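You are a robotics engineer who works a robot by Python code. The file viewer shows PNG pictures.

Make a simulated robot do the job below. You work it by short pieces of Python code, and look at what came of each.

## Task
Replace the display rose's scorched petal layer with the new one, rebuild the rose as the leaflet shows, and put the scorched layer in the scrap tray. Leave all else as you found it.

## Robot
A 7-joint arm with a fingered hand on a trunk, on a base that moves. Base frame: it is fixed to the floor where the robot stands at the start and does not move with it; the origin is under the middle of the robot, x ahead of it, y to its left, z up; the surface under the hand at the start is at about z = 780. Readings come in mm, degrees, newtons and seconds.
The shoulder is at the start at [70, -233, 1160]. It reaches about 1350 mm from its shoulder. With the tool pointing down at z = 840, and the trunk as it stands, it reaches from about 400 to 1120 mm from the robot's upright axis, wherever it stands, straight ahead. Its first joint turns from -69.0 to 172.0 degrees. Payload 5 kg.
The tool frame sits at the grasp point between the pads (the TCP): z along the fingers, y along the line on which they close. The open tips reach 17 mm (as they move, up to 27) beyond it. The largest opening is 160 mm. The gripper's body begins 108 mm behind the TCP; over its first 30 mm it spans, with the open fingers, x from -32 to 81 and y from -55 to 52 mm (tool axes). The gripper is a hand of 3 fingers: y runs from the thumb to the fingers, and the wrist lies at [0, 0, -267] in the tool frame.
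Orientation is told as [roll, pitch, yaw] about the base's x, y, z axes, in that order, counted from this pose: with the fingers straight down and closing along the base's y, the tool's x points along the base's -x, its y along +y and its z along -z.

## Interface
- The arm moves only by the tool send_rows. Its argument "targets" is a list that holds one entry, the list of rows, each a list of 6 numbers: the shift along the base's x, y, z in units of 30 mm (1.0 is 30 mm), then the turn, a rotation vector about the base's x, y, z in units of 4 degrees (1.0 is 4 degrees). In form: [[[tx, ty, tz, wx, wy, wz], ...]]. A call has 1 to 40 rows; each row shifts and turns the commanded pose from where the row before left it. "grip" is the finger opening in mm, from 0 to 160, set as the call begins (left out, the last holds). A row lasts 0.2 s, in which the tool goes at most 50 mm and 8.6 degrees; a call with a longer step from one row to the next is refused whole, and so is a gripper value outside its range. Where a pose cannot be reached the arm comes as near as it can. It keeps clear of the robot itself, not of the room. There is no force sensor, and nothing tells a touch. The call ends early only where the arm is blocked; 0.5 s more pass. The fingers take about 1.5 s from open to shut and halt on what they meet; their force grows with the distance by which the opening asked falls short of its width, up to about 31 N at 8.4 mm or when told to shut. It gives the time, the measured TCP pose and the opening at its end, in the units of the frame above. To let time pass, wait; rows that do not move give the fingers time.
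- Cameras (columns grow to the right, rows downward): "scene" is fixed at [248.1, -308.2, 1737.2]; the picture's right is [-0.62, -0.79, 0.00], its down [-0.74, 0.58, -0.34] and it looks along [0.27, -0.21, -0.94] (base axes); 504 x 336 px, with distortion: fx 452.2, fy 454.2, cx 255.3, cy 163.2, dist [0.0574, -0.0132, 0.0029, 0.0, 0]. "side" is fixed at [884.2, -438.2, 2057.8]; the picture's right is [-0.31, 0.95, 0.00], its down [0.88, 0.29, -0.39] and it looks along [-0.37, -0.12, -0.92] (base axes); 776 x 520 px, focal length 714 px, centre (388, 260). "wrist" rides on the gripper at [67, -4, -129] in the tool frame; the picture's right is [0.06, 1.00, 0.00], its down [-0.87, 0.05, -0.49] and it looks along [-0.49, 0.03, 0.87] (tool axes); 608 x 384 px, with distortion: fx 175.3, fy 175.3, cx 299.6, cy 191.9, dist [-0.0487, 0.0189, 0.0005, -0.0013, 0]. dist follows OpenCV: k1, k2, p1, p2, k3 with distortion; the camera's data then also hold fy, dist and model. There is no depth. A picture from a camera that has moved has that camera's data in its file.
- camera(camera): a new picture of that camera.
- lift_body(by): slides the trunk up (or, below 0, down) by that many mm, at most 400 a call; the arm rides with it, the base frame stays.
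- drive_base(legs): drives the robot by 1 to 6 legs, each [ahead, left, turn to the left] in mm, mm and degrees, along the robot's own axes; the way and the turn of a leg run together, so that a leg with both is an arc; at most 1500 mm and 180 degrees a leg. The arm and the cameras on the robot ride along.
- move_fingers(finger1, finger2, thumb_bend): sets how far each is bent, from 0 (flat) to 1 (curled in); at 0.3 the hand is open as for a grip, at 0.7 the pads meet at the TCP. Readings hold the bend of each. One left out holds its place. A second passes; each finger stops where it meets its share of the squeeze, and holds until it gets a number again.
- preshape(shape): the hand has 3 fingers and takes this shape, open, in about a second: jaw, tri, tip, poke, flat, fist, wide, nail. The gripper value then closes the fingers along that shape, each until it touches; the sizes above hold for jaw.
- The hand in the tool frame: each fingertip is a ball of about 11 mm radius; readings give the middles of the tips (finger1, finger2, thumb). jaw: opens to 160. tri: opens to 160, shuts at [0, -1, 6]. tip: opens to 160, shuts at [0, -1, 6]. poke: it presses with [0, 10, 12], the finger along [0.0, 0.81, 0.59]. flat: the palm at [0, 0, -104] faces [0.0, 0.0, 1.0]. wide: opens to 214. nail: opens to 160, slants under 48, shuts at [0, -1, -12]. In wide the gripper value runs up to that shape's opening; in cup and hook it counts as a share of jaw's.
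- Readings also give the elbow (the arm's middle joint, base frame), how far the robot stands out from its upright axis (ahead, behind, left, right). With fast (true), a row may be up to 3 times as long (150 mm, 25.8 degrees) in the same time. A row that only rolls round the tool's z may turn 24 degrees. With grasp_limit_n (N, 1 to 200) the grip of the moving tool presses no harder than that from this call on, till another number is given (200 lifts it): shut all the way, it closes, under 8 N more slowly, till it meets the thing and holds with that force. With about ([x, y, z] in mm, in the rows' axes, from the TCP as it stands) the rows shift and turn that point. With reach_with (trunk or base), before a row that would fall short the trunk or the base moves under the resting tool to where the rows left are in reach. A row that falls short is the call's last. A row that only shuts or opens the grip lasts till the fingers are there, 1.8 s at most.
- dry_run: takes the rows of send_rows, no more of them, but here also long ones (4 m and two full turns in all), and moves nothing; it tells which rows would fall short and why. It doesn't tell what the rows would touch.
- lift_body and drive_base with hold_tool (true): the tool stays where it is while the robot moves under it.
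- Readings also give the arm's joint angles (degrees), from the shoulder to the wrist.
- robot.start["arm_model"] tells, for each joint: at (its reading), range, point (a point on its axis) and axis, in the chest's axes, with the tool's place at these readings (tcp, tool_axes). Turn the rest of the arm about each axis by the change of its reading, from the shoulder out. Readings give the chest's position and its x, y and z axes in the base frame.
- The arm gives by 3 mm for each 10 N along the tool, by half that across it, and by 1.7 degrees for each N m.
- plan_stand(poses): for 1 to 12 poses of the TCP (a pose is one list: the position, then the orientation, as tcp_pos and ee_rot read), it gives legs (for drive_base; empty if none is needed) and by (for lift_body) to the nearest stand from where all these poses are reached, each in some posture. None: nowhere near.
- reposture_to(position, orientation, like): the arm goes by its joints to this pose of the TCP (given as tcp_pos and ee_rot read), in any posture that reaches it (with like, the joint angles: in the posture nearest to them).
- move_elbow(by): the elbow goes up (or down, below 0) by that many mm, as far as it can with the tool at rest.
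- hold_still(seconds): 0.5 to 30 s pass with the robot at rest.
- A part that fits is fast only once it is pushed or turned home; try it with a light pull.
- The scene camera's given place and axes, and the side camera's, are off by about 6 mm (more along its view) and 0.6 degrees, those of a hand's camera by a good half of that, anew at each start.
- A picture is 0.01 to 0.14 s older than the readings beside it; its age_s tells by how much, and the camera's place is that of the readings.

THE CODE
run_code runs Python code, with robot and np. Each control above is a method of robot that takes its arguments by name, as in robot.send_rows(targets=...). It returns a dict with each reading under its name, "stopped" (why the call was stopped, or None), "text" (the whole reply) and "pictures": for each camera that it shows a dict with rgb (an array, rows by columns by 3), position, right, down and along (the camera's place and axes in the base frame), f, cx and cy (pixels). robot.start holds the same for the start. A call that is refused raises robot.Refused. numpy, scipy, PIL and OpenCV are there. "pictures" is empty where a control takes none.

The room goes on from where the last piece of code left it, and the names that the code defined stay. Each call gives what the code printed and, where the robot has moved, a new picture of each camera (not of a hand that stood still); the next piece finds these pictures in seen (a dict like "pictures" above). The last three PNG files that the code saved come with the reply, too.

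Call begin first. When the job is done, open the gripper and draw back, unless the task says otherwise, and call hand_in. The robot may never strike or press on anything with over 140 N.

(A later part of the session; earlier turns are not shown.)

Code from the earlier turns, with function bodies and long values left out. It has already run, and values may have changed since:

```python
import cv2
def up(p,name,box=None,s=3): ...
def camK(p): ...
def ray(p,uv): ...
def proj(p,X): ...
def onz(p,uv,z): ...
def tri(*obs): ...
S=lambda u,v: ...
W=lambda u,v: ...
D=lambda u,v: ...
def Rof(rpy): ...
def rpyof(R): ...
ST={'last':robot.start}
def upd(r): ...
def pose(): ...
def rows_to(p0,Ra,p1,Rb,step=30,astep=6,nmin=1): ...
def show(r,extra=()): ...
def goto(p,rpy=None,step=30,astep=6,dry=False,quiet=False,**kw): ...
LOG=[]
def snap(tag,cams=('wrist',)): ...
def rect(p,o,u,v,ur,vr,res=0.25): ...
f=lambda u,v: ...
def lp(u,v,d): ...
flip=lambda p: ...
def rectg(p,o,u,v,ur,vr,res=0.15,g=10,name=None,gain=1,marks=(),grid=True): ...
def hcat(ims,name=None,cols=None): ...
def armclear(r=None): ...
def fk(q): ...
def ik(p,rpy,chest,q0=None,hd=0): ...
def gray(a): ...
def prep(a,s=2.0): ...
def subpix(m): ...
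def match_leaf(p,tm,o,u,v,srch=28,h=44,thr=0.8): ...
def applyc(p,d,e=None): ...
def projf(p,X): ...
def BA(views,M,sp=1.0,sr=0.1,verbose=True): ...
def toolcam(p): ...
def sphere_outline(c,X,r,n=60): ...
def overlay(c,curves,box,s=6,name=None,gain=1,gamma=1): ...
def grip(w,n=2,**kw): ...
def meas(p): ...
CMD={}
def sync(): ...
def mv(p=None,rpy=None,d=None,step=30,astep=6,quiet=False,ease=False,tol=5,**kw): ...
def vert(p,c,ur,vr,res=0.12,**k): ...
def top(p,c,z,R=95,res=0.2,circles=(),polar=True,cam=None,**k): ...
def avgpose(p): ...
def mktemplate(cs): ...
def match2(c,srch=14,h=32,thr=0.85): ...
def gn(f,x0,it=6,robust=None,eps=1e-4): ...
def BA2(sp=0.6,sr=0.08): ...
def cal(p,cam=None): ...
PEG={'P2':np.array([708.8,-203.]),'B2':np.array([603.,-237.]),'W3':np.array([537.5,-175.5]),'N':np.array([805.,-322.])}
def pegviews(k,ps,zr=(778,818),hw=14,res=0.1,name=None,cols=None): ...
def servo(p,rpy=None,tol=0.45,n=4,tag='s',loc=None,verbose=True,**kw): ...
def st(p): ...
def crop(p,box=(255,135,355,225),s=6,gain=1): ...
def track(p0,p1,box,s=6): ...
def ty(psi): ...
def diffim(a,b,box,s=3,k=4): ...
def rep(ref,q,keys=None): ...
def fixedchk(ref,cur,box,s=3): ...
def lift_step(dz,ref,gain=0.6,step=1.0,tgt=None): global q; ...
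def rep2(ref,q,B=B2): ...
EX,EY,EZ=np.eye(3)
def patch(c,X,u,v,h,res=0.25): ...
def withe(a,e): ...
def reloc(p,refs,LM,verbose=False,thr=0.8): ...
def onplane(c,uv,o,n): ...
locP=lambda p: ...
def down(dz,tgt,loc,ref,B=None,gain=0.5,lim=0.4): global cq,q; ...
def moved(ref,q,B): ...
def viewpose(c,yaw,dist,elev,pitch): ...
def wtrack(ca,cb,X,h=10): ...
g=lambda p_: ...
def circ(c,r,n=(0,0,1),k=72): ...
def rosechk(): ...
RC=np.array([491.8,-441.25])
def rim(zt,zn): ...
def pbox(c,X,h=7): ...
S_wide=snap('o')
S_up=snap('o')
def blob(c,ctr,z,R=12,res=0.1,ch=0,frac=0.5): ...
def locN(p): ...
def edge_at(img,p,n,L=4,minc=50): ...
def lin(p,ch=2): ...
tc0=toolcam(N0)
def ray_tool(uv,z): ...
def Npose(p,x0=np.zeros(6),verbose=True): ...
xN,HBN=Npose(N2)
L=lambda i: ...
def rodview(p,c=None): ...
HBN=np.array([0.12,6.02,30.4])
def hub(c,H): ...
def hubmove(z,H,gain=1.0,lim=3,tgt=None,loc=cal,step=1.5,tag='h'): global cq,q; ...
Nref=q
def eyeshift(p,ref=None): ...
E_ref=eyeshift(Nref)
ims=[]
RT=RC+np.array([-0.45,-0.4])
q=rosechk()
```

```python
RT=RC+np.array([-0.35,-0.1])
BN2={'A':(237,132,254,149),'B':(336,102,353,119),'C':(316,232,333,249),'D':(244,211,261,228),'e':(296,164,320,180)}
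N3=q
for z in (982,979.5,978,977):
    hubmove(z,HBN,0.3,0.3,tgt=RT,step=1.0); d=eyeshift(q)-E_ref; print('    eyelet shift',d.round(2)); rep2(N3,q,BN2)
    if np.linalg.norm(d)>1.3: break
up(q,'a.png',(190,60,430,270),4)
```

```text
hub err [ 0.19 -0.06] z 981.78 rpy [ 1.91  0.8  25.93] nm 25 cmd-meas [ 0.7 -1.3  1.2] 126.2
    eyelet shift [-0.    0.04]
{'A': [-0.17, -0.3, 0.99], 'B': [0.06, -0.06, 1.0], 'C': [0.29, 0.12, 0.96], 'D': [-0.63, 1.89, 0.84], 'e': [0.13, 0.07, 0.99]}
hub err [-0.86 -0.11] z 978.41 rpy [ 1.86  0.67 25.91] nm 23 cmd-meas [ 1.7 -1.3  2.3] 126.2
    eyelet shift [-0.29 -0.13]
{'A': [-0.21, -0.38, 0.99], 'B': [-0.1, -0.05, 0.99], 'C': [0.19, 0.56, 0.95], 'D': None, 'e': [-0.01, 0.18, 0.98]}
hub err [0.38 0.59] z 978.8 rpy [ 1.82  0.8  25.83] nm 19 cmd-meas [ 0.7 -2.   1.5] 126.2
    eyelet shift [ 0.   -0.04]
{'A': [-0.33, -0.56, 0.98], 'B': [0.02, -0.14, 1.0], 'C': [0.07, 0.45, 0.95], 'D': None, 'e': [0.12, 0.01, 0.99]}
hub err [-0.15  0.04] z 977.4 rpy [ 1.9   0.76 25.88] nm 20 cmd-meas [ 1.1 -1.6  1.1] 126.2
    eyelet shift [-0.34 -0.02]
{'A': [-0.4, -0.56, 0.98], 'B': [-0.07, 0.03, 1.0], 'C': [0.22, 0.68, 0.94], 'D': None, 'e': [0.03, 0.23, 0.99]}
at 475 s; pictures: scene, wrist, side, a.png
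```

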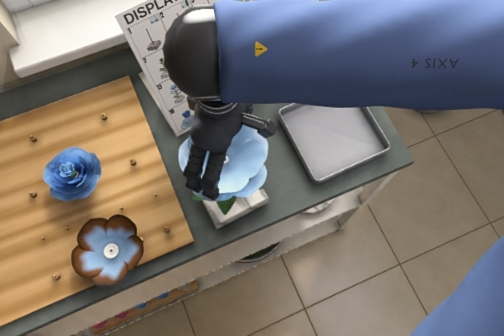

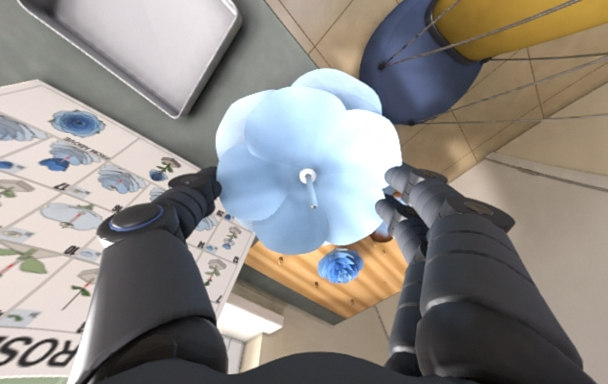

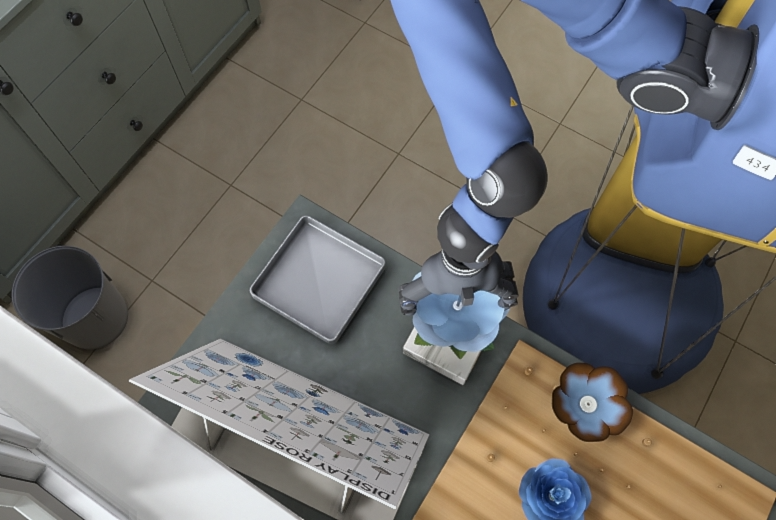

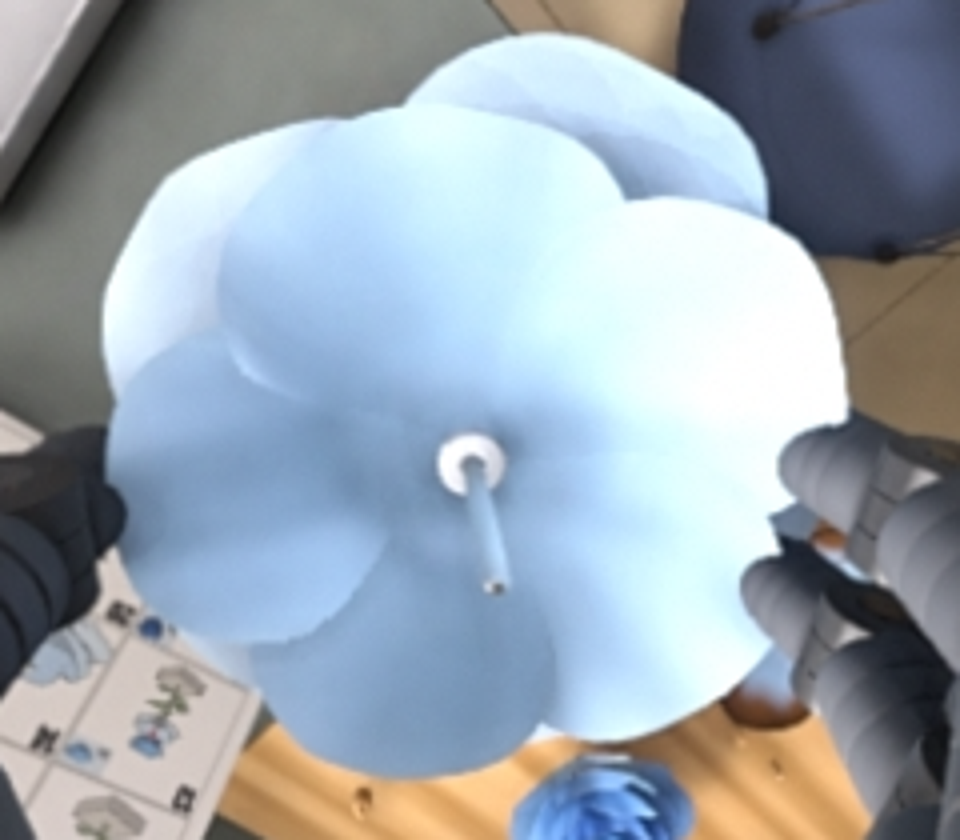

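```python
hubmove(976.3,HBN,0.3,0.3,tgt=RT,step=1.0); d=eyeshift(q)-E_ref; print('    eyelet shift',d.round(2)); rep2(N3,q,BN2)
N4=q
for w in (130,134,140):
    grip(w,3); q=snap('o'); st(q); rep2(N4,q,BN2); print('    eyelet shift',(eyeshift(q)-E_ref).round(2))
up(q,'a.png',(190,60,430,270),4)
```

```text
hub err [-0.41  0.1 ] z 977.26 rpy [ 1.88  0.73 25.88] nm 23 cmd-meas [ 1.4 -1.6  0.1] 126.1
    eyelet shift [-0.58 -0.03]
{'A': [-0.34, -0.2, 0.98], 'B': [-0.27, 0.05, 1.0], 'C': [0.25, 0.94, 0.94], 'D': None, 'e': [-0.03, 0.46, 0.99]}
[ 493.92 -447.38 1006.19] [ 1.9   0.74 25.91] nm 25 open 130.4 [[14.8, 76.2, 6.6], [-14.9, 76.1, 7.6], [-0.4, -76.0, 5.3]] [0.37, 0.37, 0.38]
{'A': [-1.8, 0.7, 0.98], 'B': [-0.67, 0.79, 1.0], 'C': [-0.41, 1.1, 0.99], 'D': [0.11, 1.08, 0.98], 'e': [-0.64, 0.91, 0.98]}
    eyelet shift [-1.42 -0.7 ]
[ 493.97 -447.44 1006.3 ] [ 1.9   0.74 25.91] nm 25 open 133.6 [[14.8, 76.6, 6.8], [-15.0, 77.1, 7.4], [0.2, -79.4, 4.8]] [0.37, 0.37, 0.37]
{'A': [-1.67, 0.8, 0.98], 'B': [-0.56, 0.71, 0.99], 'C': [-0.44, 0.98, 0.99], 'D': [0.18, 1.06, 0.98], 'e': [-0.66, 0.8, 0.97]}
    eyelet shift [-1.24 -0.72]
[ 493.97 -447.41 1006.28] [ 1.89  0.74 25.91] nm 25 open 139.0 [[15.3, 80.8, 6.8], [-14.8, 80.8, 6.2], [0.0, -81.7, 5.1]] [0.35, 0.35, 0.36]
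{'A': [-1.8, 0.6, 0.98], 'B': [-0.57, 0.71, 0.99], 'C': [-0.43, 0.97, 0.99], 'D': [0.32, 1.08, 0.98], 'e': [-0.65, 0.8, 0.97]}
    eyelet shift [-1.27 -0.71]
at 478 s; pictures: scene, wrist, side, a.png
```

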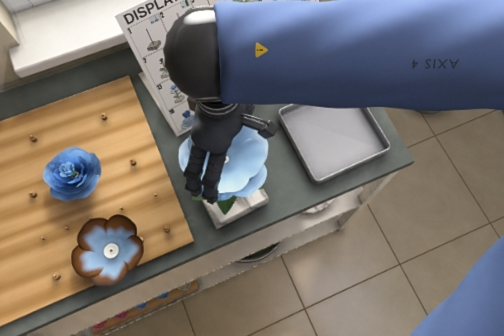

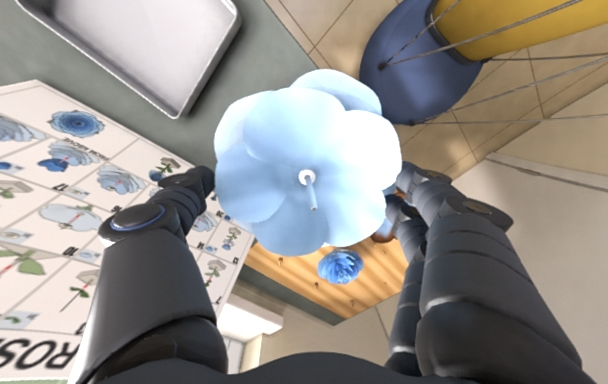

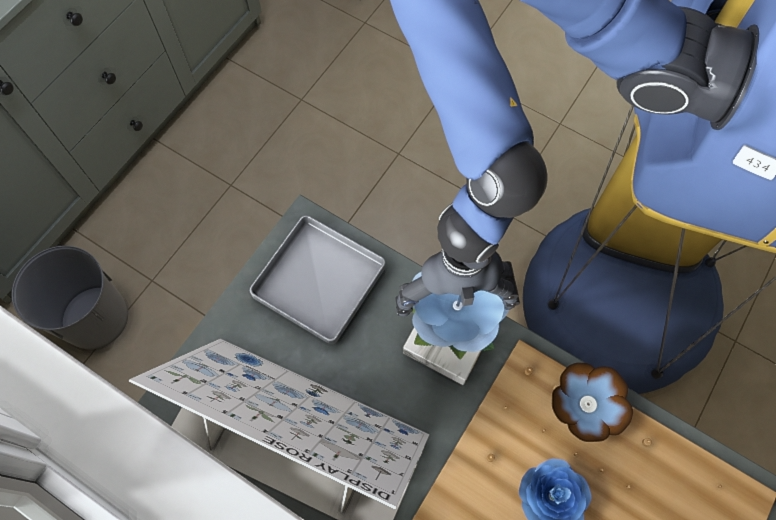

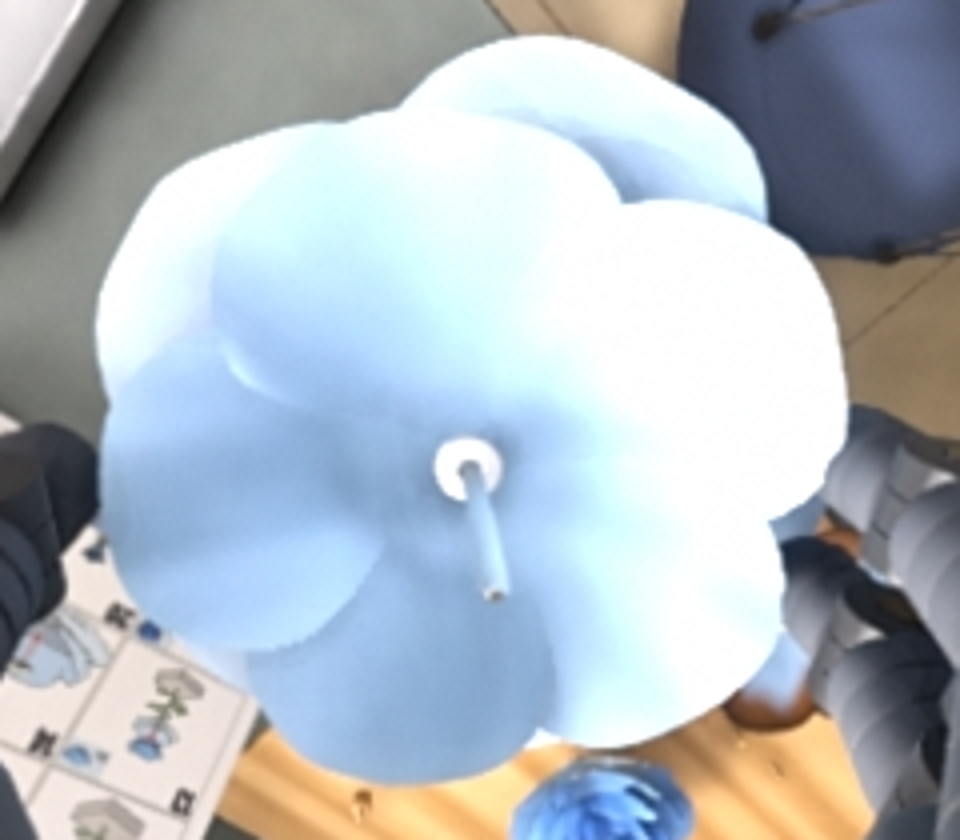

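```python
grip(150,4); grip(160,4,grasp_limit_n=30); q=snap('o'); st(q)
mv(d=[0,0,20],step=4,ease=True,quiet=True,tol=9); q=snap('o'); st(q); N5=q
mv(d=[0,0,55],step=12,ease=True,quiet=True,tol=9); N6=snap('o'); st(N6)
mv([RC[0]+62,RC[1]+20,1100],[0,0,10],step=15,ease=True); ovN=rosechk(); st(ovN)
hcat([top(ovN,RC,1005,105,0.28,circles=(59,72)),top(ovN,RC,982,105,0.28,circles=(72,88))],'a.png')
```

```text
[ 493.97 -447.4  1006.27] [ 1.9   0.74 25.9 ] nm 29 open 159.4 [[15.0, 91.5, 5.8], [-15.3, 91.5, 6.2], [0.2, -91.7, 5.0]] [0.3, 0.3, 0.3]
[ 493.93 -447.46 1025.03] [ 1.89  0.75 25.92] nm 39 open 159.4 [[15.0, 91.5, 5.8], [-15.3, 91.5, 6.2], [0.2, -91.7, 5.0]] [0.3, 0.3, 0.3]
[ 494.72 -447.76 1081.14] [ 1.9   0.74 25.9 ] nm 58 open 159.4 [[15.0, 91.5, 5.8], [-15.3, 91.5, 6.2], [0.2, -91.7, 5.0]] [0.3, 0.3, 0.3]
t 486.8 cmd [ 553.8  -421.25 1100.  ] err [-0.5   1.85 -1.6 ] [-0.27  0.36 -0.2 ] open 159.4 J [-9.7, 134.2, 21.8, 124.9, -67.5, 38.4, 45.6]
   base [0.29, 0.01, 0.99] [0.18, -0.01, 0.99] L1 [1.96, 2.44, 0.44] [0.33, 0.09, 0.68]
[ 552.71 -419.6  1098.59] [-0.2   0.3   9.73] nm 73 open 159.4 [[15.0, 91.5, 5.8], [-15.3, 91.5, 6.2], [0.2, -91.7, 5.0]] [0.3, 0.3, 0.3]
at 487 s; pictures: scene, wrist, side, a.png
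```

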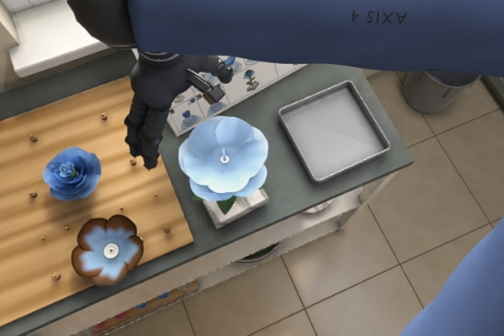

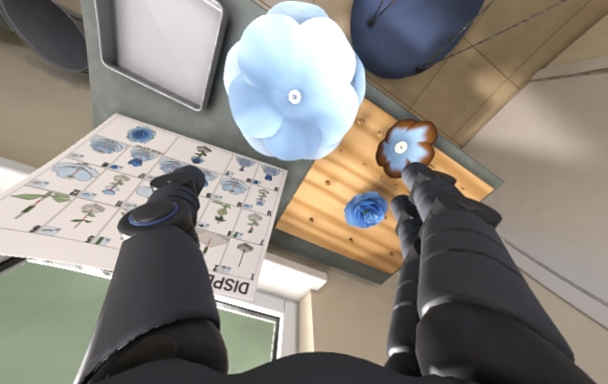

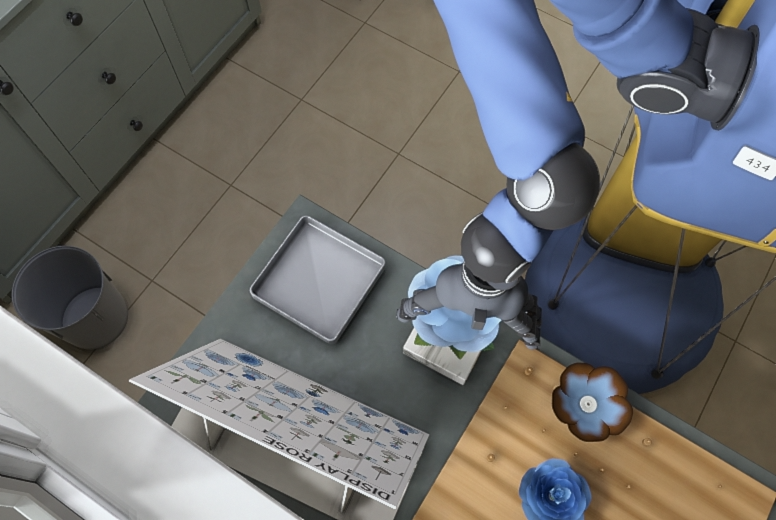

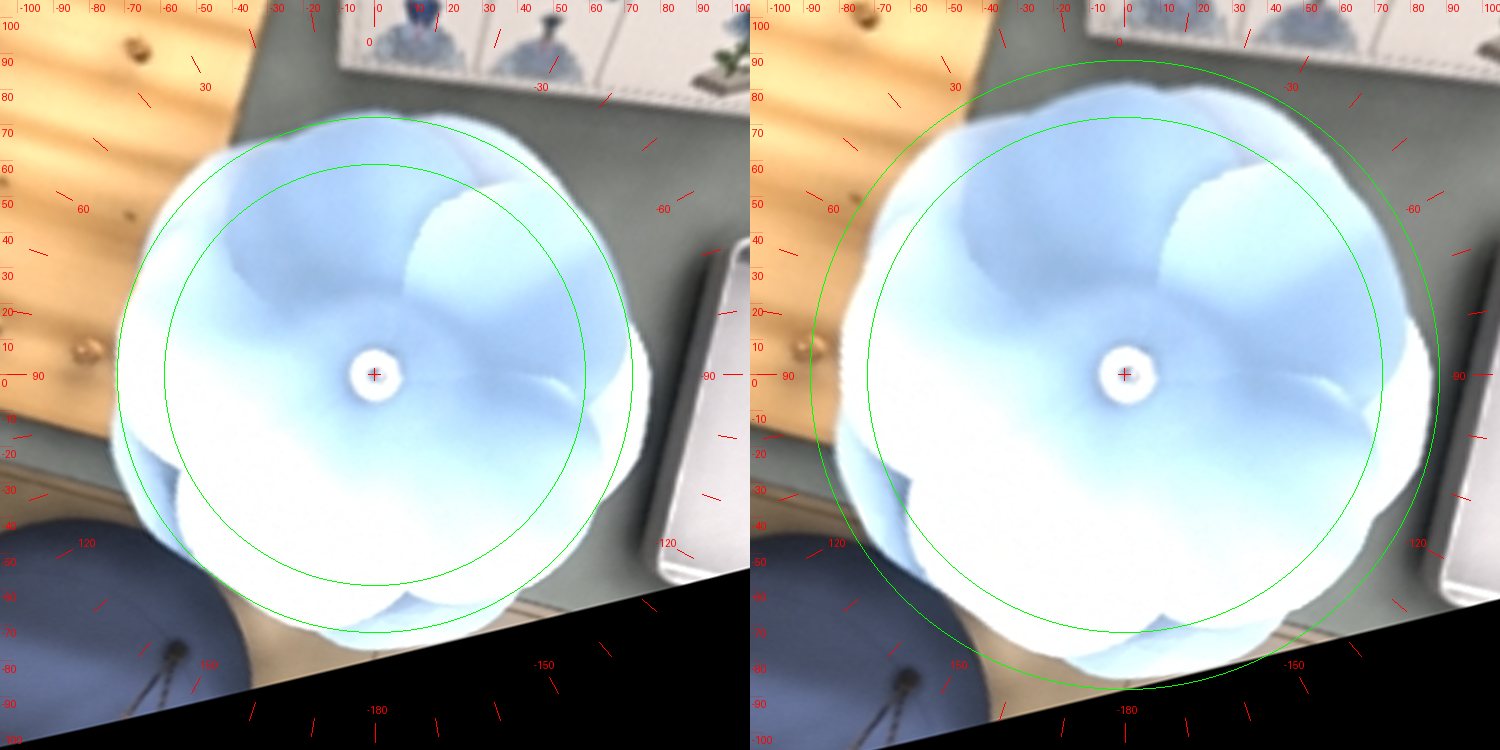

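```python
for z in (981,982,983,984):
    print(z,blob(cal(ovN),RC,z)[0].round(2),blob(cal(N6),RC,z)[0].round(2))
for i in range(160,212):
    p=LOG[i]
    if p['cam']=='wrist':
        c=cal(p); print(i,p['tag'],c['T'].round(1),rpyof(c['Rt']).round(1),p['tips'])
```

```text
981 [ 491.89 -441.82] [ 492.23 -441.64]
982 [ 491.9 -441.8] [ 492.02 -441.81]
983 [ 491.89 -441.78] [ 491.79 -442.  ]
984 [ 491.88 -441.75] [ 491.59 -442.18]
160 wv [ 481.9 -462.7 1042.4] [  0.2 -40.1  76.1] [[14.9, 90.2, 6.8], [-15.3, 89.7, 6.5], [0.2, -92.3, 5.4]]
161 wv [ 472.4 -499.3 1017.2] [  0.4 -44.8  75.8] [[14.9, 90.2, 6.8], [-15.3, 89.7, 6.5], [0.2, -92.3, 5.4]]
162 ovS [ 492.6 -440.2 1111.5] [  0.2   0.1 -12.9] [[15.2, 23.8, 5.3], [-15.4, 25.0, 6.8], [-0.7, -26.7, 4.7]]
163 s [ 492.6 -440.2 1111.5] [  0.2   0.1 -12.9] [[15.2, 23.8, 5.3], [-15.4, 25.0, 6.8], [-0.7, -26.7, 4.7]]
164 s [ 490.9 -441.6 1048.2] [ -0.    0.1 -13.6] [[15.2, 23.8, 5.3], [-15.4, 25.0, 6.8], [-0.7, -26.7, 4.7]]
165 s [ 491.7 -441.4 1050.6] [  0.    0.1 -12.9] [[15.2, 23.8, 5.3], [-15.4, 25.0, 6.8], [-0.7, -26.7, 4.7]]
166 s [ 491.7 -441.4 1050.6] [  0.    0.1 -12.9] [[15.2, 23.8, 5.3], [-15.4, 25.0, 6.8], [-0.7, -26.7, 4.7]]
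167 s [ 491.8 -442.3 1012.3] [  0.    0.1 -13. ] [[15.2, 23.8, 5.3], [-15.4, 25.0, 6.8], [-0.7, -26.7, 4.7]]
168 s [ 491.9 -441.4 1011.6] [  0.    0.1 -13. ] [[15.2, 23.8, 5.3], [-15.4, 25.0, 6.8], [-0.7, -26.7, 4.7]]
169 d [ 491.9 -441.2 1005.4] [  0.1   0.1 -13. ] [[15.2, 23.8, 5.3], [-15.4, 25.0, 6.8], [-0.7, -26.7, 4.7]]
170 d [ 492.2 -440.7 1005. ] [  0.1   0.1 -13. ] [[15.2, 23.8, 5.3], [-14.5, 23.8, 5.8], [-0.7, -26.7, 4.7]]
171 d [ 492.  -441.  1004.1] [  0.   0. -13.] [[15.2, 21.7, 5.9], [-15.0, 21.8, 6.2], [0.0, -23.7, 4.7]]
172 d [ 491.5 -441.3 1003.4] [  0.   0. -13.] [[15.0, 19.9, 6.1], [-14.6, 19.5, 6.1], [-0.5, -21.6, 5.3]]
173 d [ 491.5 -442.4 1002.2] [  0.    0.  -12.9] [[14.6, 17.7, 5.9], [-15.4, 19.3, 5.8], [0.1, -20.0, 4.5]]
174 d [ 491.4 -442.3 1001.5] [  0.1   0.  -12.9] [[14.8, 15.0, 6.1], [-15.4, 13.8, 5.9], [0.1, -14.4, 4.1]]
175 d [ 491.2 -442.1 1001.3] [  0.    0.  -12.9] [[15.1, 12.8, 5.7], [-15.2, 12.3, 5.2], [-0.1, -13.4, 4.6]]
176 d [ 490.9 -442.7 1001.3] [  0.    0.1 -13. ] [[14.6, 10.6, 5.0], [-15.0, 9.4, 4.3], [-0.5, -13.4, 5.5]]
177 d [ 491.5 -441.7 1002.6] [ -0.    0.1 -13. ] [[15.2, 9.7, 5.1], [-15.0, 9.4, 4.3], [0.1, -12.8, 5.0]]
178 d [ 491.3 -441.3 1008.9] [ -0.    0.1 -13. ] [[15.2, 9.7, 5.1], [-15.0, 8.9, 5.5], [0.1, -12.8, 5.0]]
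179 d [ 491.6 -441.2 1016.9] [ -0.1   0.1 -13. ] [[15.2, 12.0, 6.3], [-14.1, 9.9, 5.9], [0.1, -12.8, 5.0]]
182 d [ 491.6 -441.1 1016.6] [ -0.1   0.1 -13. ] [[15.2, 12.0, 6.3], [-14.1, 9.9, 5.9], [0.1, -12.8, 5.0]]
183 d [ 491.6 -441.1 1016.6] [ -0.1   0.1 -13. ] [[15.2, 12.0, 6.3], [-14.1, 9.9, 5.9], [0.1, -12.8, 5.0]]
186 d [ 491.6 -441.1 1016.6] [ -0.1   0.1 -13. ] [[15.2, 12.0, 6.3], [-14.1, 9.9, 5.9], [0.1, -12.8, 5.0]]
189 d [ 491.8 -440.9 1017.4] [ -0.1   0.  -13. ] [[14.3, 11.2, 6.2], [-14.1, 9.9, 5.9], [-0.4, -14.1, 5.4]]
192 d [ 491.5 -441.9 1017.3] [  0.   0. -13.] [[14.8, 11.9, 6.6], [-14.1, 9.9, 5.9], [-0.4, -14.1, 5.4]]
195 d [ 491.6 -440.8 1017.2] [ -0.   0. -13.] [[15.2, 14.1, 6.6], [-15.6, 13.0, 6.0], [0.6, -15.0, 4.7]]
198 d [ 491.6 -440.8 1017.3] [ -0.   0. -13.] [[15.5, 14.7, 6.5], [-15.1, 15.0, 5.9], [-0.1, -17.0, 5.0]]
201 d [ 491.5 -440.7 1017.3] [ -0.   0. -13.] [[14.7, 18.1, 5.7], [-14.7, 18.2, 6.5], [-0.1, -19.9, 4.7]]
204 d [ 491.4 -440.7 1017.4] [ -0.1   0.  -13. ] [[14.6, 23.2, 6.2], [-14.7, 22.7, 6.2], [-0.6, -24.8, 5.0]]
207 ov2 [ 556.1 -432.9 1075.4] [ 0.3  0.2 -0.2] [[15.4, 91.0, 7.1], [-15.1, 90.5, 7.0], [-0.4, -92.3, 5.5]]
208 rv [ 491.7 -439.2 1059.8] [  0.6  -0.1 -13. ] [[15.4, 91.0, 7.1], [-15.1, 90.5, 7.0], [-0.4, -92.3, 5.5]]
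209 rv [ 493.2 -439.1 1062. ] [ 0.4  0.1 77.2] [[15.4, 91.0, 7.1], [-15.1, 90.5, 7.0], [-0.4, -92.3, 5.5]]
210 s [ 494.4 -442.6 1052.2] [ 0.1 -0.1 29.7] [[15.4, 91.0, 7.1], [-15.1, 90.5, 7.0], [-0.4, -92.3, 5.5]]
211 s [ 494.8 -442.8 1025.1] [ 0.2  0.  29.8] [[15.4, 91.0, 7.1], [-15.1, 90.5, 7.0], [-0.4, -92.3, 5.5]]
at 487 s; pictures: none, as the robot has not moved
```

```python
hcat([crop(LOG[i],(255,125,355,225),4) for i in (169,171,173,174,175,176,177,178,179,189,195,198)],'a.png',cols=4)
```

```text
at 487 s; pictures: a.png
```

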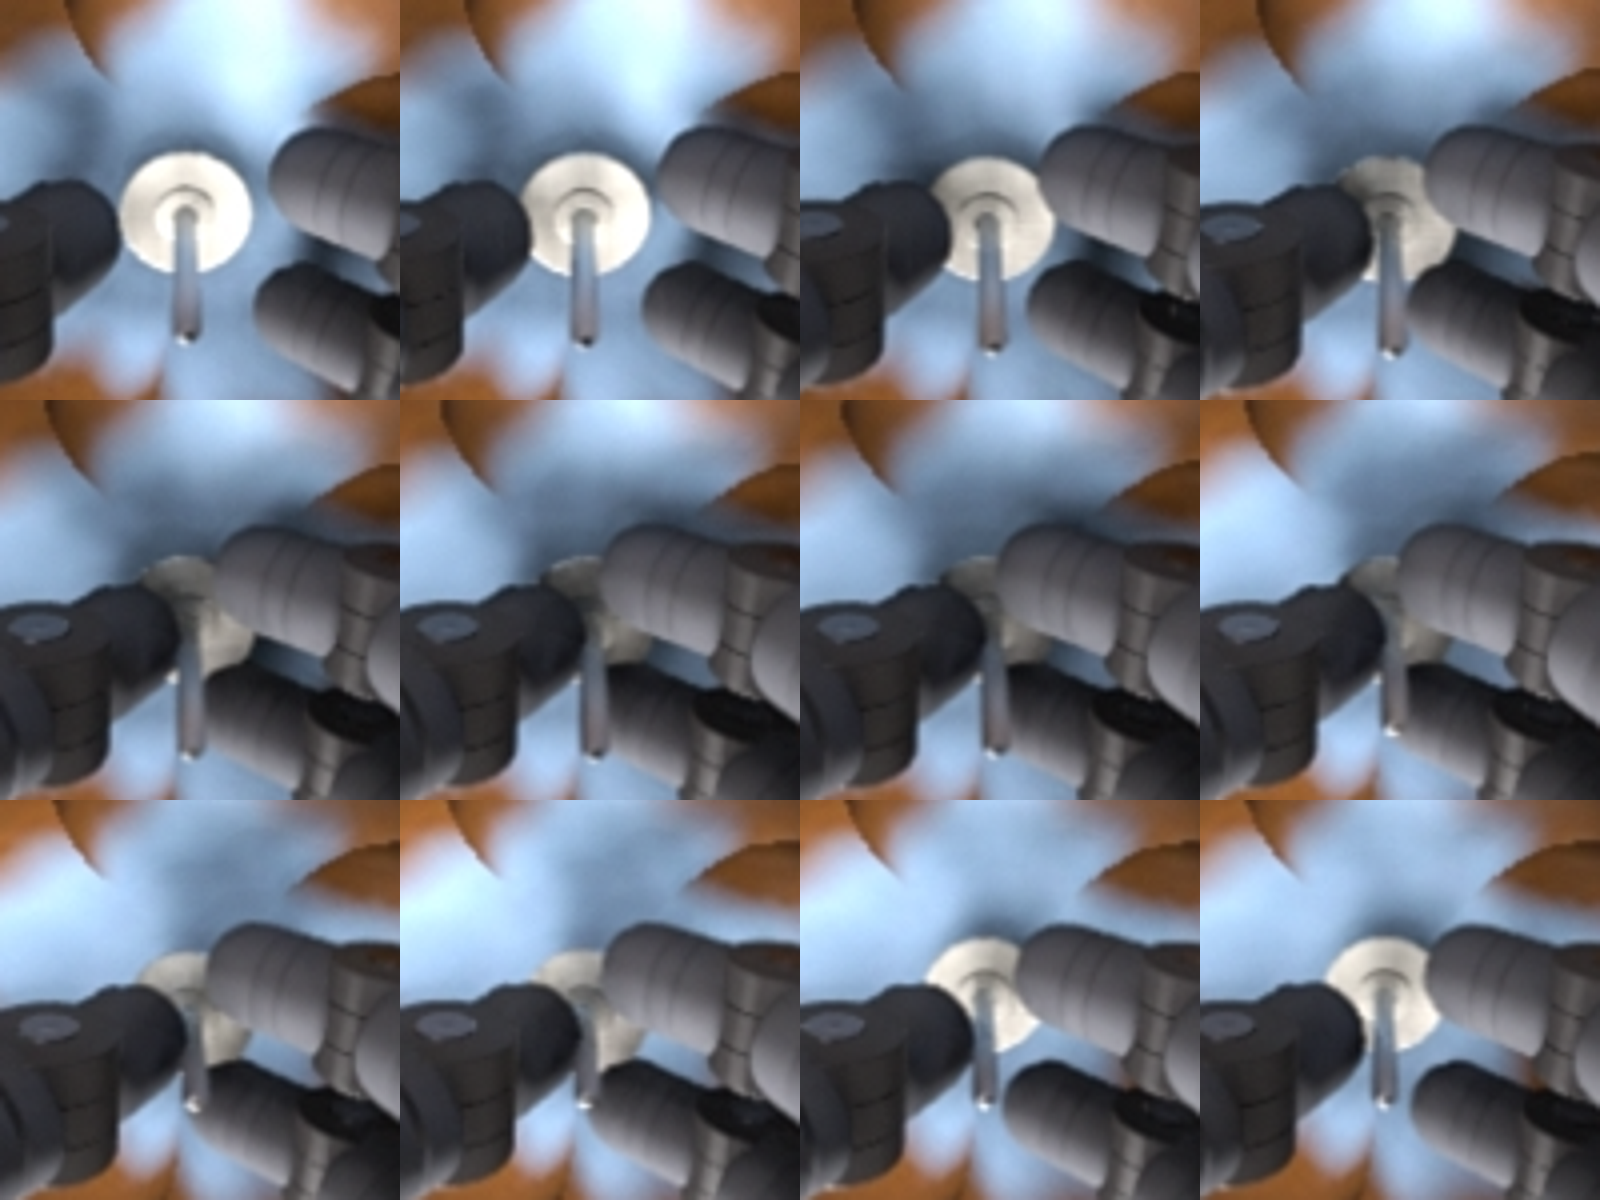

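```python
mv([580,-300,1080],[0,0,0],step=25,ease=True,quiet=True)
grip(28,8,grasp_limit_n=30)
YW=-8
mv([545,-200,960],[0,0,YW],step=25,ease=True)
print(armclear())
mv([536,-177,880],step=15,ease=True); q=snap('ws'); st(q)
W3=PEG['W3']
for p in (S_wide,S_up,q): print(blob(cal(p),W3,809.5,R=22))
hcat([top(q,W3,828,95,0.25,circles=(59,72)),top(q,W3,809.5,25,0.066,circles=(15,),polar=False)],'a.png')
```

```text
t 496.4 cmd [ 545. -200.  960.] err [-0.1  0.5 -0.7] [-0.11 -0.09 -0.  ] open 28.5 J [-41.6, 140.6, 52.5, 135.4, -62.5, 22.5, 97.2]
239
t 498.9 cmd [ 536. -177.  880.] err [-0.8  1.1  0.4] [-0.1   0.01 -0.  ] open 28.5 J [-49.6, 144.4, 50.9, 136.7, -58.6, 12.9, 101.5]
[ 534.82 -174.96  879.4 ] [-0.14  0.12 -8.  ] nm 13 open 28.5 [[15.0, 23.6, 6.1], [-15.3, 23.4, 6.2], [0.8, -26.2, 5.2]] [0.63, 0.63, 0.63]
(array([ 536.28, -175.09]), np.float64(14.568275578757165), np.float64(0.08000886031507641))
(array([ 534.84, -176.22]), np.float64(14.547413045110838), np.float64(0.07431973184436556))
(array([ 535.57, -175.56]), np.float64(14.768366848414441), np.float64(0.09566829989575483))
at 499 s; pictures: scene, wrist, side, a.png
```

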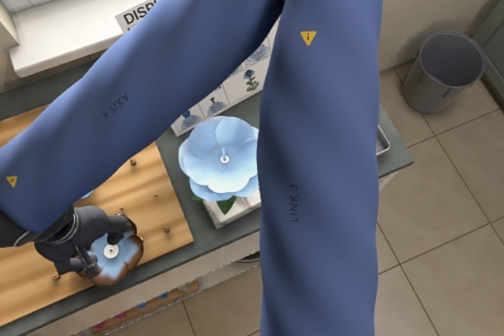

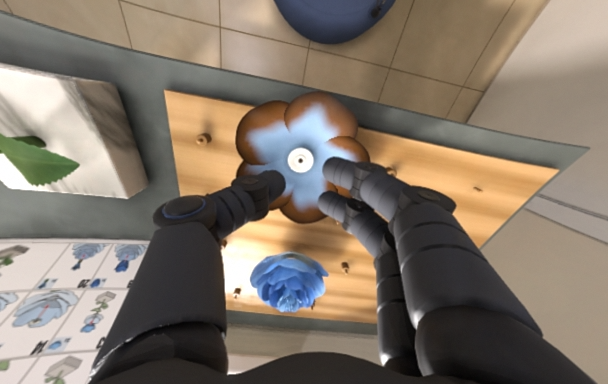

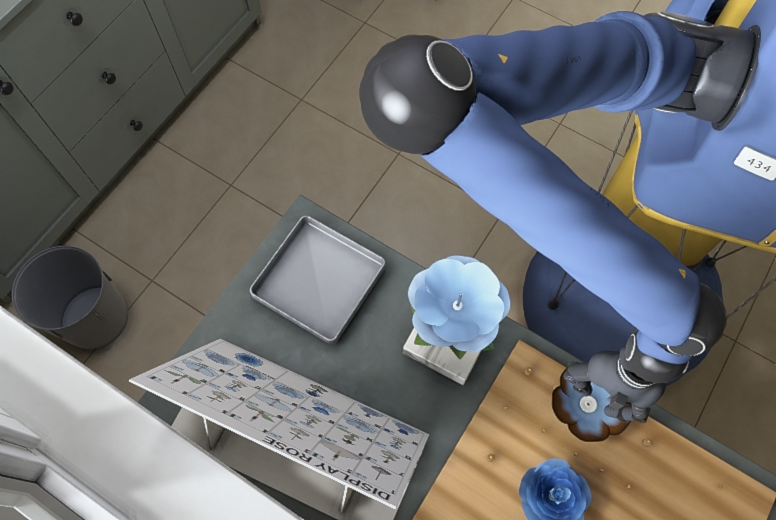

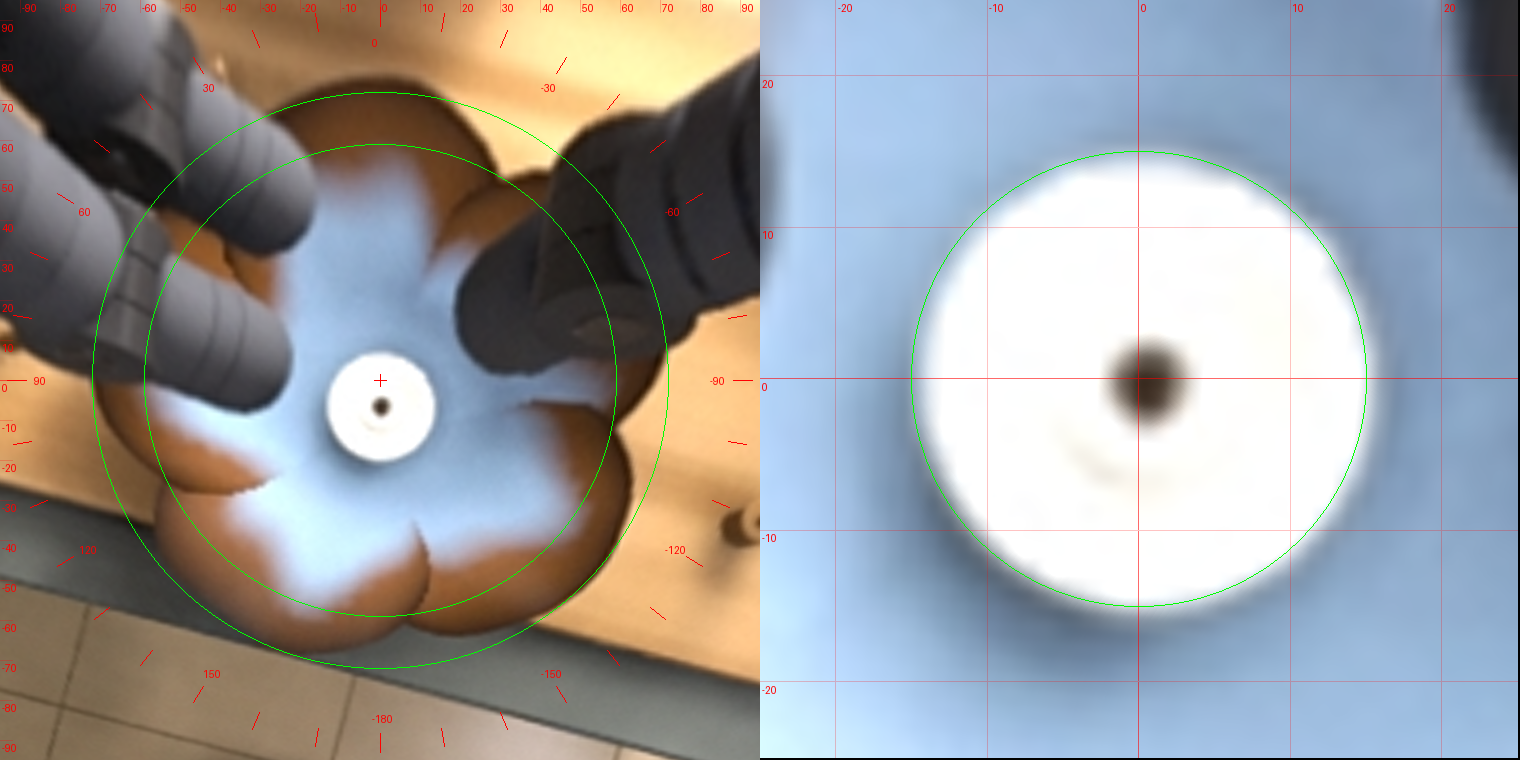

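```python
WC=np.array([535.6,-175.55])
def locS(p):
    c=dict(cal(p)); b=blob(c,WC,809.5,R=18.5); d=np.r_[WC-b[0],0]
    c['T']=c['T']+d; c['position']=c['position']+d; c['b']=b; return c
cq=locS(q); e=WC-cq['T'][:2]
mv(d=[e[0],e[1],838-cq['T'][2]],step=8,ease=True,quiet=True)
q=servo([WC[0],WC[1]-0.3,833],None,tol=0.5,n=3,loc=locS,step=1.5); cq=locS(q); print(cq['b'],cal(q)['T'])
WS0=q
hcat([crop(q,(255,125,355,225),7),crop(LOG[168],(255,125,355,225),7)],'a.png')
```

```text
at [ 535.17 -176.46  837.69] [-0.12  0.11 -8.03] e [ 0.43  0.61 -4.69] nm 8
  at [ 535.05 -175.23  832.35] [-0.07  0.11 -8.04] e [ 0.55 -0.62  0.65] nm 8
  at [ 535.4  -175.5   832.56] [-0.13  0.05 -8.01] e [ 0.2  -0.35  0.44] nm 8
(array([ 535.97, -176.53]), np.float64(14.622860321940937), np.float64(0.13647745426705785)) [ 535.77 -176.48  832.56]
at 503 s; pictures: scene, wrist, side, a.png
```

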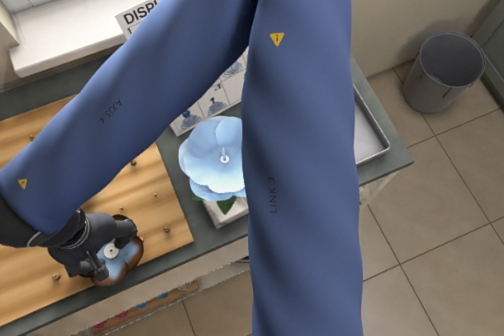

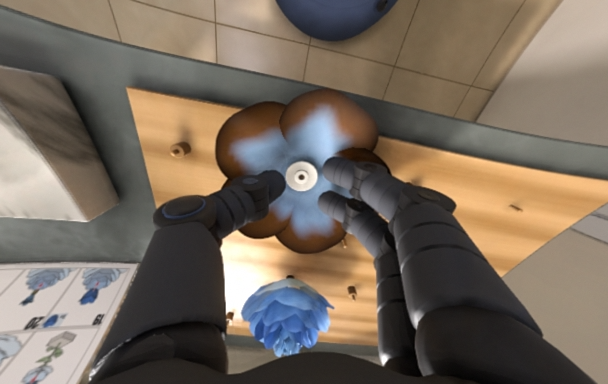

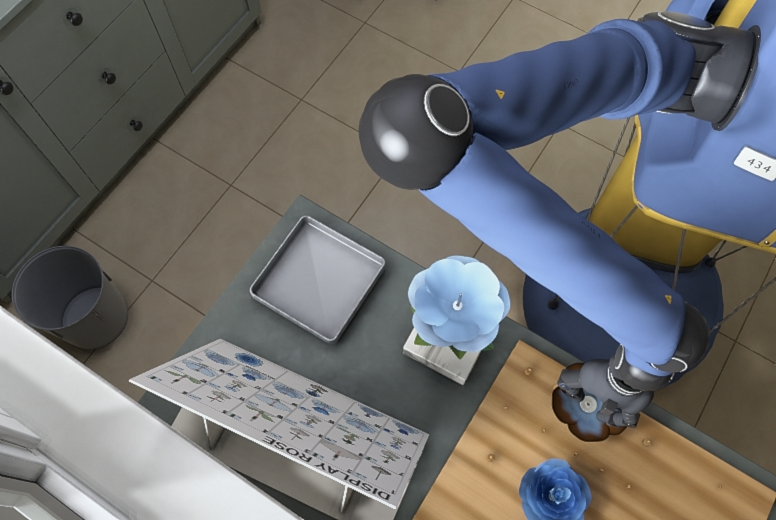

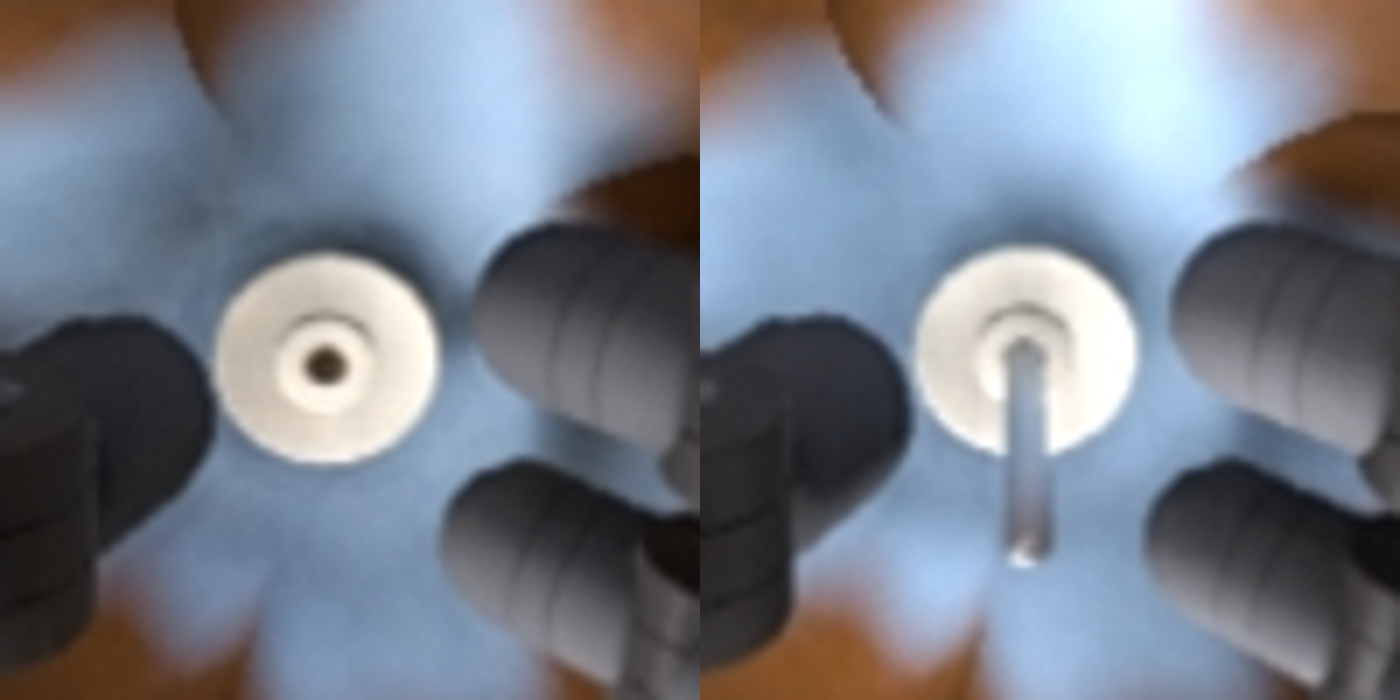

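```python
def wshift(ref,q,pts,h=7):
    a,b=cal(ref),cal(q); out={}
    for k,X in pts.items():
        t=patch(a,X,EX,EY,h+5)[20:-20,20:-20]; s=patch(b,X,EX,EY,h+5)
        r=subpix(cv2.matchTemplate(s,t,cv2.TM_CCOEFF_NORMED))
        out[k]=None if r is None else [round((r[0]-20)*.25,2),round((20-r[1])*.25,2),round(r[2],2)]
    print('    ',out)
c0=cal(WS0)
SP={'W1':np.array(onz(c0,(180,150),800)),'n1':np.array(onz(c0,(283,103),828)),'n2':np.array(onz(c0,(277,236),828)),'t':np.array(onz(c0,(217,140),833)),'n3':np.array(onz(c0,(376,148),828))}
ims=[]
def zto(z,w=None):
    global q,cq
    if w is not None: grip(w,3,grasp_limit_n=5)
    mv(d=[0,0,z-cal(q)['T'][2]],step=0.8,quiet=True,tol=9); q=snap('wp'); cq=cal(q)
    print(cq['T'].round(2),'cmd-meas',(CMD['p']-cq['T']).round(1),ST['last']['opening'],ST['last']['fingertips']); wshift(WS0,q,SP); ims.append(crop(q,(255,125,355,225),4))
zto(830,22); zto(828.3); zto(827,18); zto(826,14)
hcat(ims,'a.png',cols=4)
```

```text
[ 535.01 -175.61  831.66] cmd-meas [ 2.7 -2.   0.3] 23.0 [[15.1, 22.4, 6.3], [-14.3, 22.2, 6.5], [1.0, -22.8, 5.2]]
     {'W1': [np.float32(-0.83), np.float32(0.93), 0.99], 'n1': [np.float32(-0.96), np.float32(1.31), 1.0], 'n2': [np.float32(-0.39), np.float32(1.27), 1.0], 't': [np.float32(-0.76), np.float32(0.99), 1.0], 'n3': [np.float32(-0.91), np.float32(1.56), 0.98]}
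[ 535.67 -175.87  827.95] cmd-meas [ 2.  -1.7  0.7] 23.0 [[15.1, 22.4, 6.3], [-14.3, 22.2, 6.5], [1.0, -22.8, 5.2]]
     {'W1': [np.float32(-0.34), np.float32(0.42), 0.99], 'n1': [np.float32(-0.52), np.float32(0.58), 1.0], 'n2': [np.float32(-0.06), np.float32(0.55), 1.0], 't': [np.float32(-0.3), np.float32(0.23), 1.0], 'n3': [np.float32(-0.38), np.float32(0.68), 0.98]}
[ 535.78 -176.02  827.83] cmd-meas [ 1.9 -1.5 -0.1] 17.6 [[14.8, 19.2, 6.5], [-15.5, 19.5, 7.1], [0.6, -20.9, 4.7]]
     {'W1': [np.float32(-0.36), np.float32(0.41), 0.99], 'n1': [np.float32(-0.5), np.float32(0.56), 1.0], 'n2': [np.float32(-0.09), np.float32(0.51), 1.0], 't': [np.float32(-0.33), np.float32(0.21), 1.0], 'n3': [np.float32(-0.49), np.float32(0.56), 0.97]}
[ 535.63 -176.01  825.99] cmd-meas [ 2.1 -1.6 -0.1] 13.7 [[15.2, 17.0, 6.4], [-15.0, 16.6, 5.7], [0.0, -19.2, 5.5]]
     {'W1': [np.float32(-0.19), np.float32(0.4), 0.98], 'n1': [np.float32(-0.44), np.float32(1.22), 1.0], 'n2': [np.float32(1.0), np.float32(1.14), 0.99], 't': [np.float32(0.27), np.float32(0.27), 1.0], 'n3': [np.float32(-0.83), np.float32(1.01), 0.97]}
at 511 s; pictures: scene, wrist, side, a.png
```

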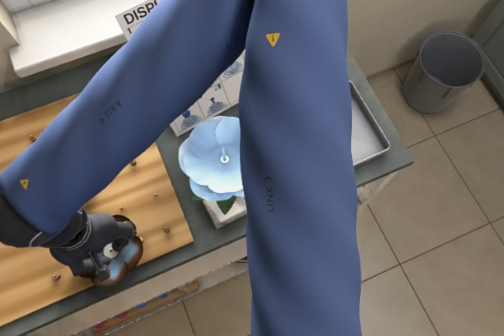

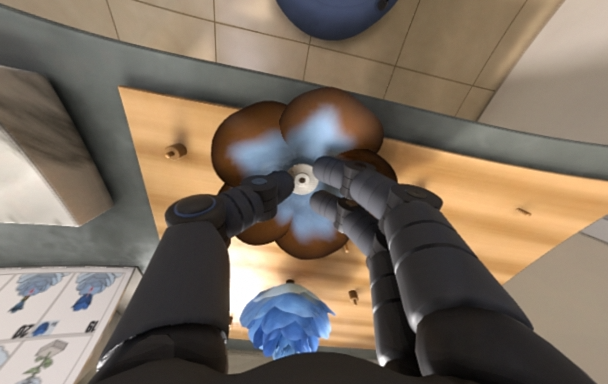

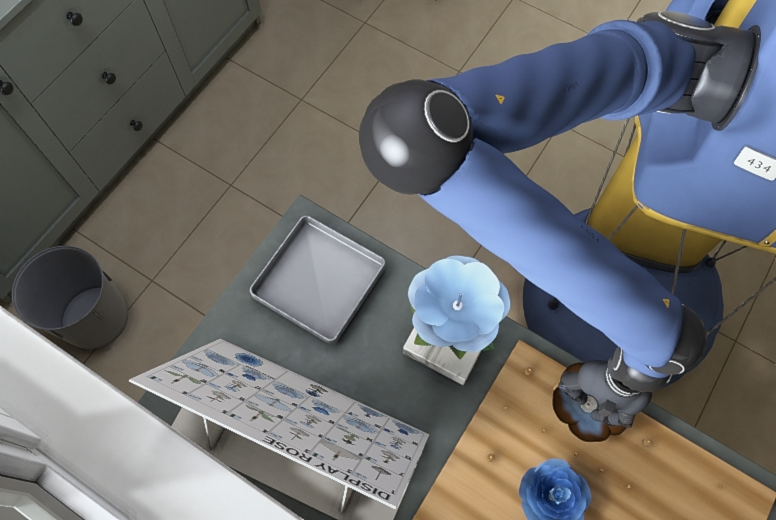

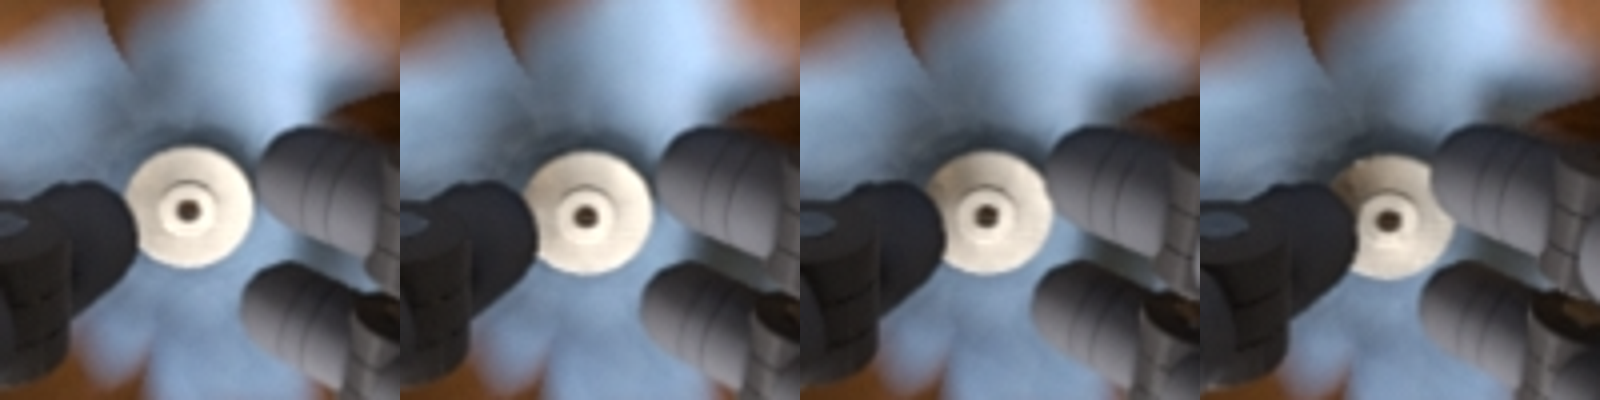

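```python
ims=[]
zto(825.2,10); zto(824.7,6)
for w in (2,0):
    grip(w,4,grasp_limit_n=5); q=snap('wp'); st(q); wshift(WS0,q,SP); ims.append(crop(q,(255,125,355,225),4))
WP0=q
hcat(ims,'a.png',cols=4)
```

```text
[ 535.44 -176.32  825.7 ] cmd-meas [ 2.3 -1.2 -0.6] 8.9 [[15.6, 15.4, 5.7], [-15.5, 14.8, 5.2], [0.5, -16.9, 5.0]]
     {'W1': [np.float32(-0.24), np.float32(0.33), 0.99], 'n1': [np.float32(-0.22), np.float32(1.44), 1.0], 'n2': [np.float32(0.6), np.float32(1.08), 0.99], 't': [np.float32(0.25), np.float32(0.5), 1.0], 'n3': [np.float32(-0.25), np.float32(1.3), 0.97]}
[ 536.05 -176.    824.72] cmd-meas [ 1.7 -1.6 -0.6] 6.3 [[15.9, 12.8, 6.4], [-14.9, 12.5, 5.3], [0.2, -13.6, 4.1]]
     {'W1': [np.float32(-0.45), np.float32(0.65), 0.98], 'n1': [np.float32(-0.42), np.float32(1.42), 0.99], 'n2': [np.float32(-0.25), np.float32(0.31), 1.0], 't': [np.float32(-0.44), np.float32(0.79), 1.0], 'n3': [np.float32(0.38), np.float32(1.42), 0.95]}
[ 536.25 -176.35  824.58] [-0.11  0.08 -8.01] nm 5 open 4.6 [[14.7, 10.0, 5.3], [-14.4, 9.4, 5.8], [0.3, -11.5, 3.9]] [0.7, 0.7, 0.69]
     {'W1': [np.float32(-0.45), np.float32(0.48), 0.98], 'n1': [np.float32(-0.53), np.float32(1.01), 0.99], 'n2': [np.float32(-0.19), np.float32(0.54), 0.99], 't': [np.float32(-0.4), np.float32(0.56), 1.0], 'n3': [np.float32(-0.11), np.float32(1.22), 0.96]}
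[ 536.23 -176.33  824.58] [-0.11  0.08 -8.  ] nm 5 open 4.6 [[14.7, 10.0, 5.3], [-14.4, 9.4, 5.8], [0.3, -11.5, 3.9]] [0.7, 0.7, 0.69]
     {'W1': [np.float32(-0.45), np.float32(0.49), 0.98], 'n1': [np.float32(-0.55), np.float32(1.03), 0.99], 'n2': [np.float32(-0.19), np.float32(0.57), 0.99], 't': [np.float32(-0.79), np.float32(0.71), 1.0], 'n3': [np.float32(-0.12), np.float32(1.24), 0.96]}
at 516 s; pictures: scene, wrist, side, a.png
```

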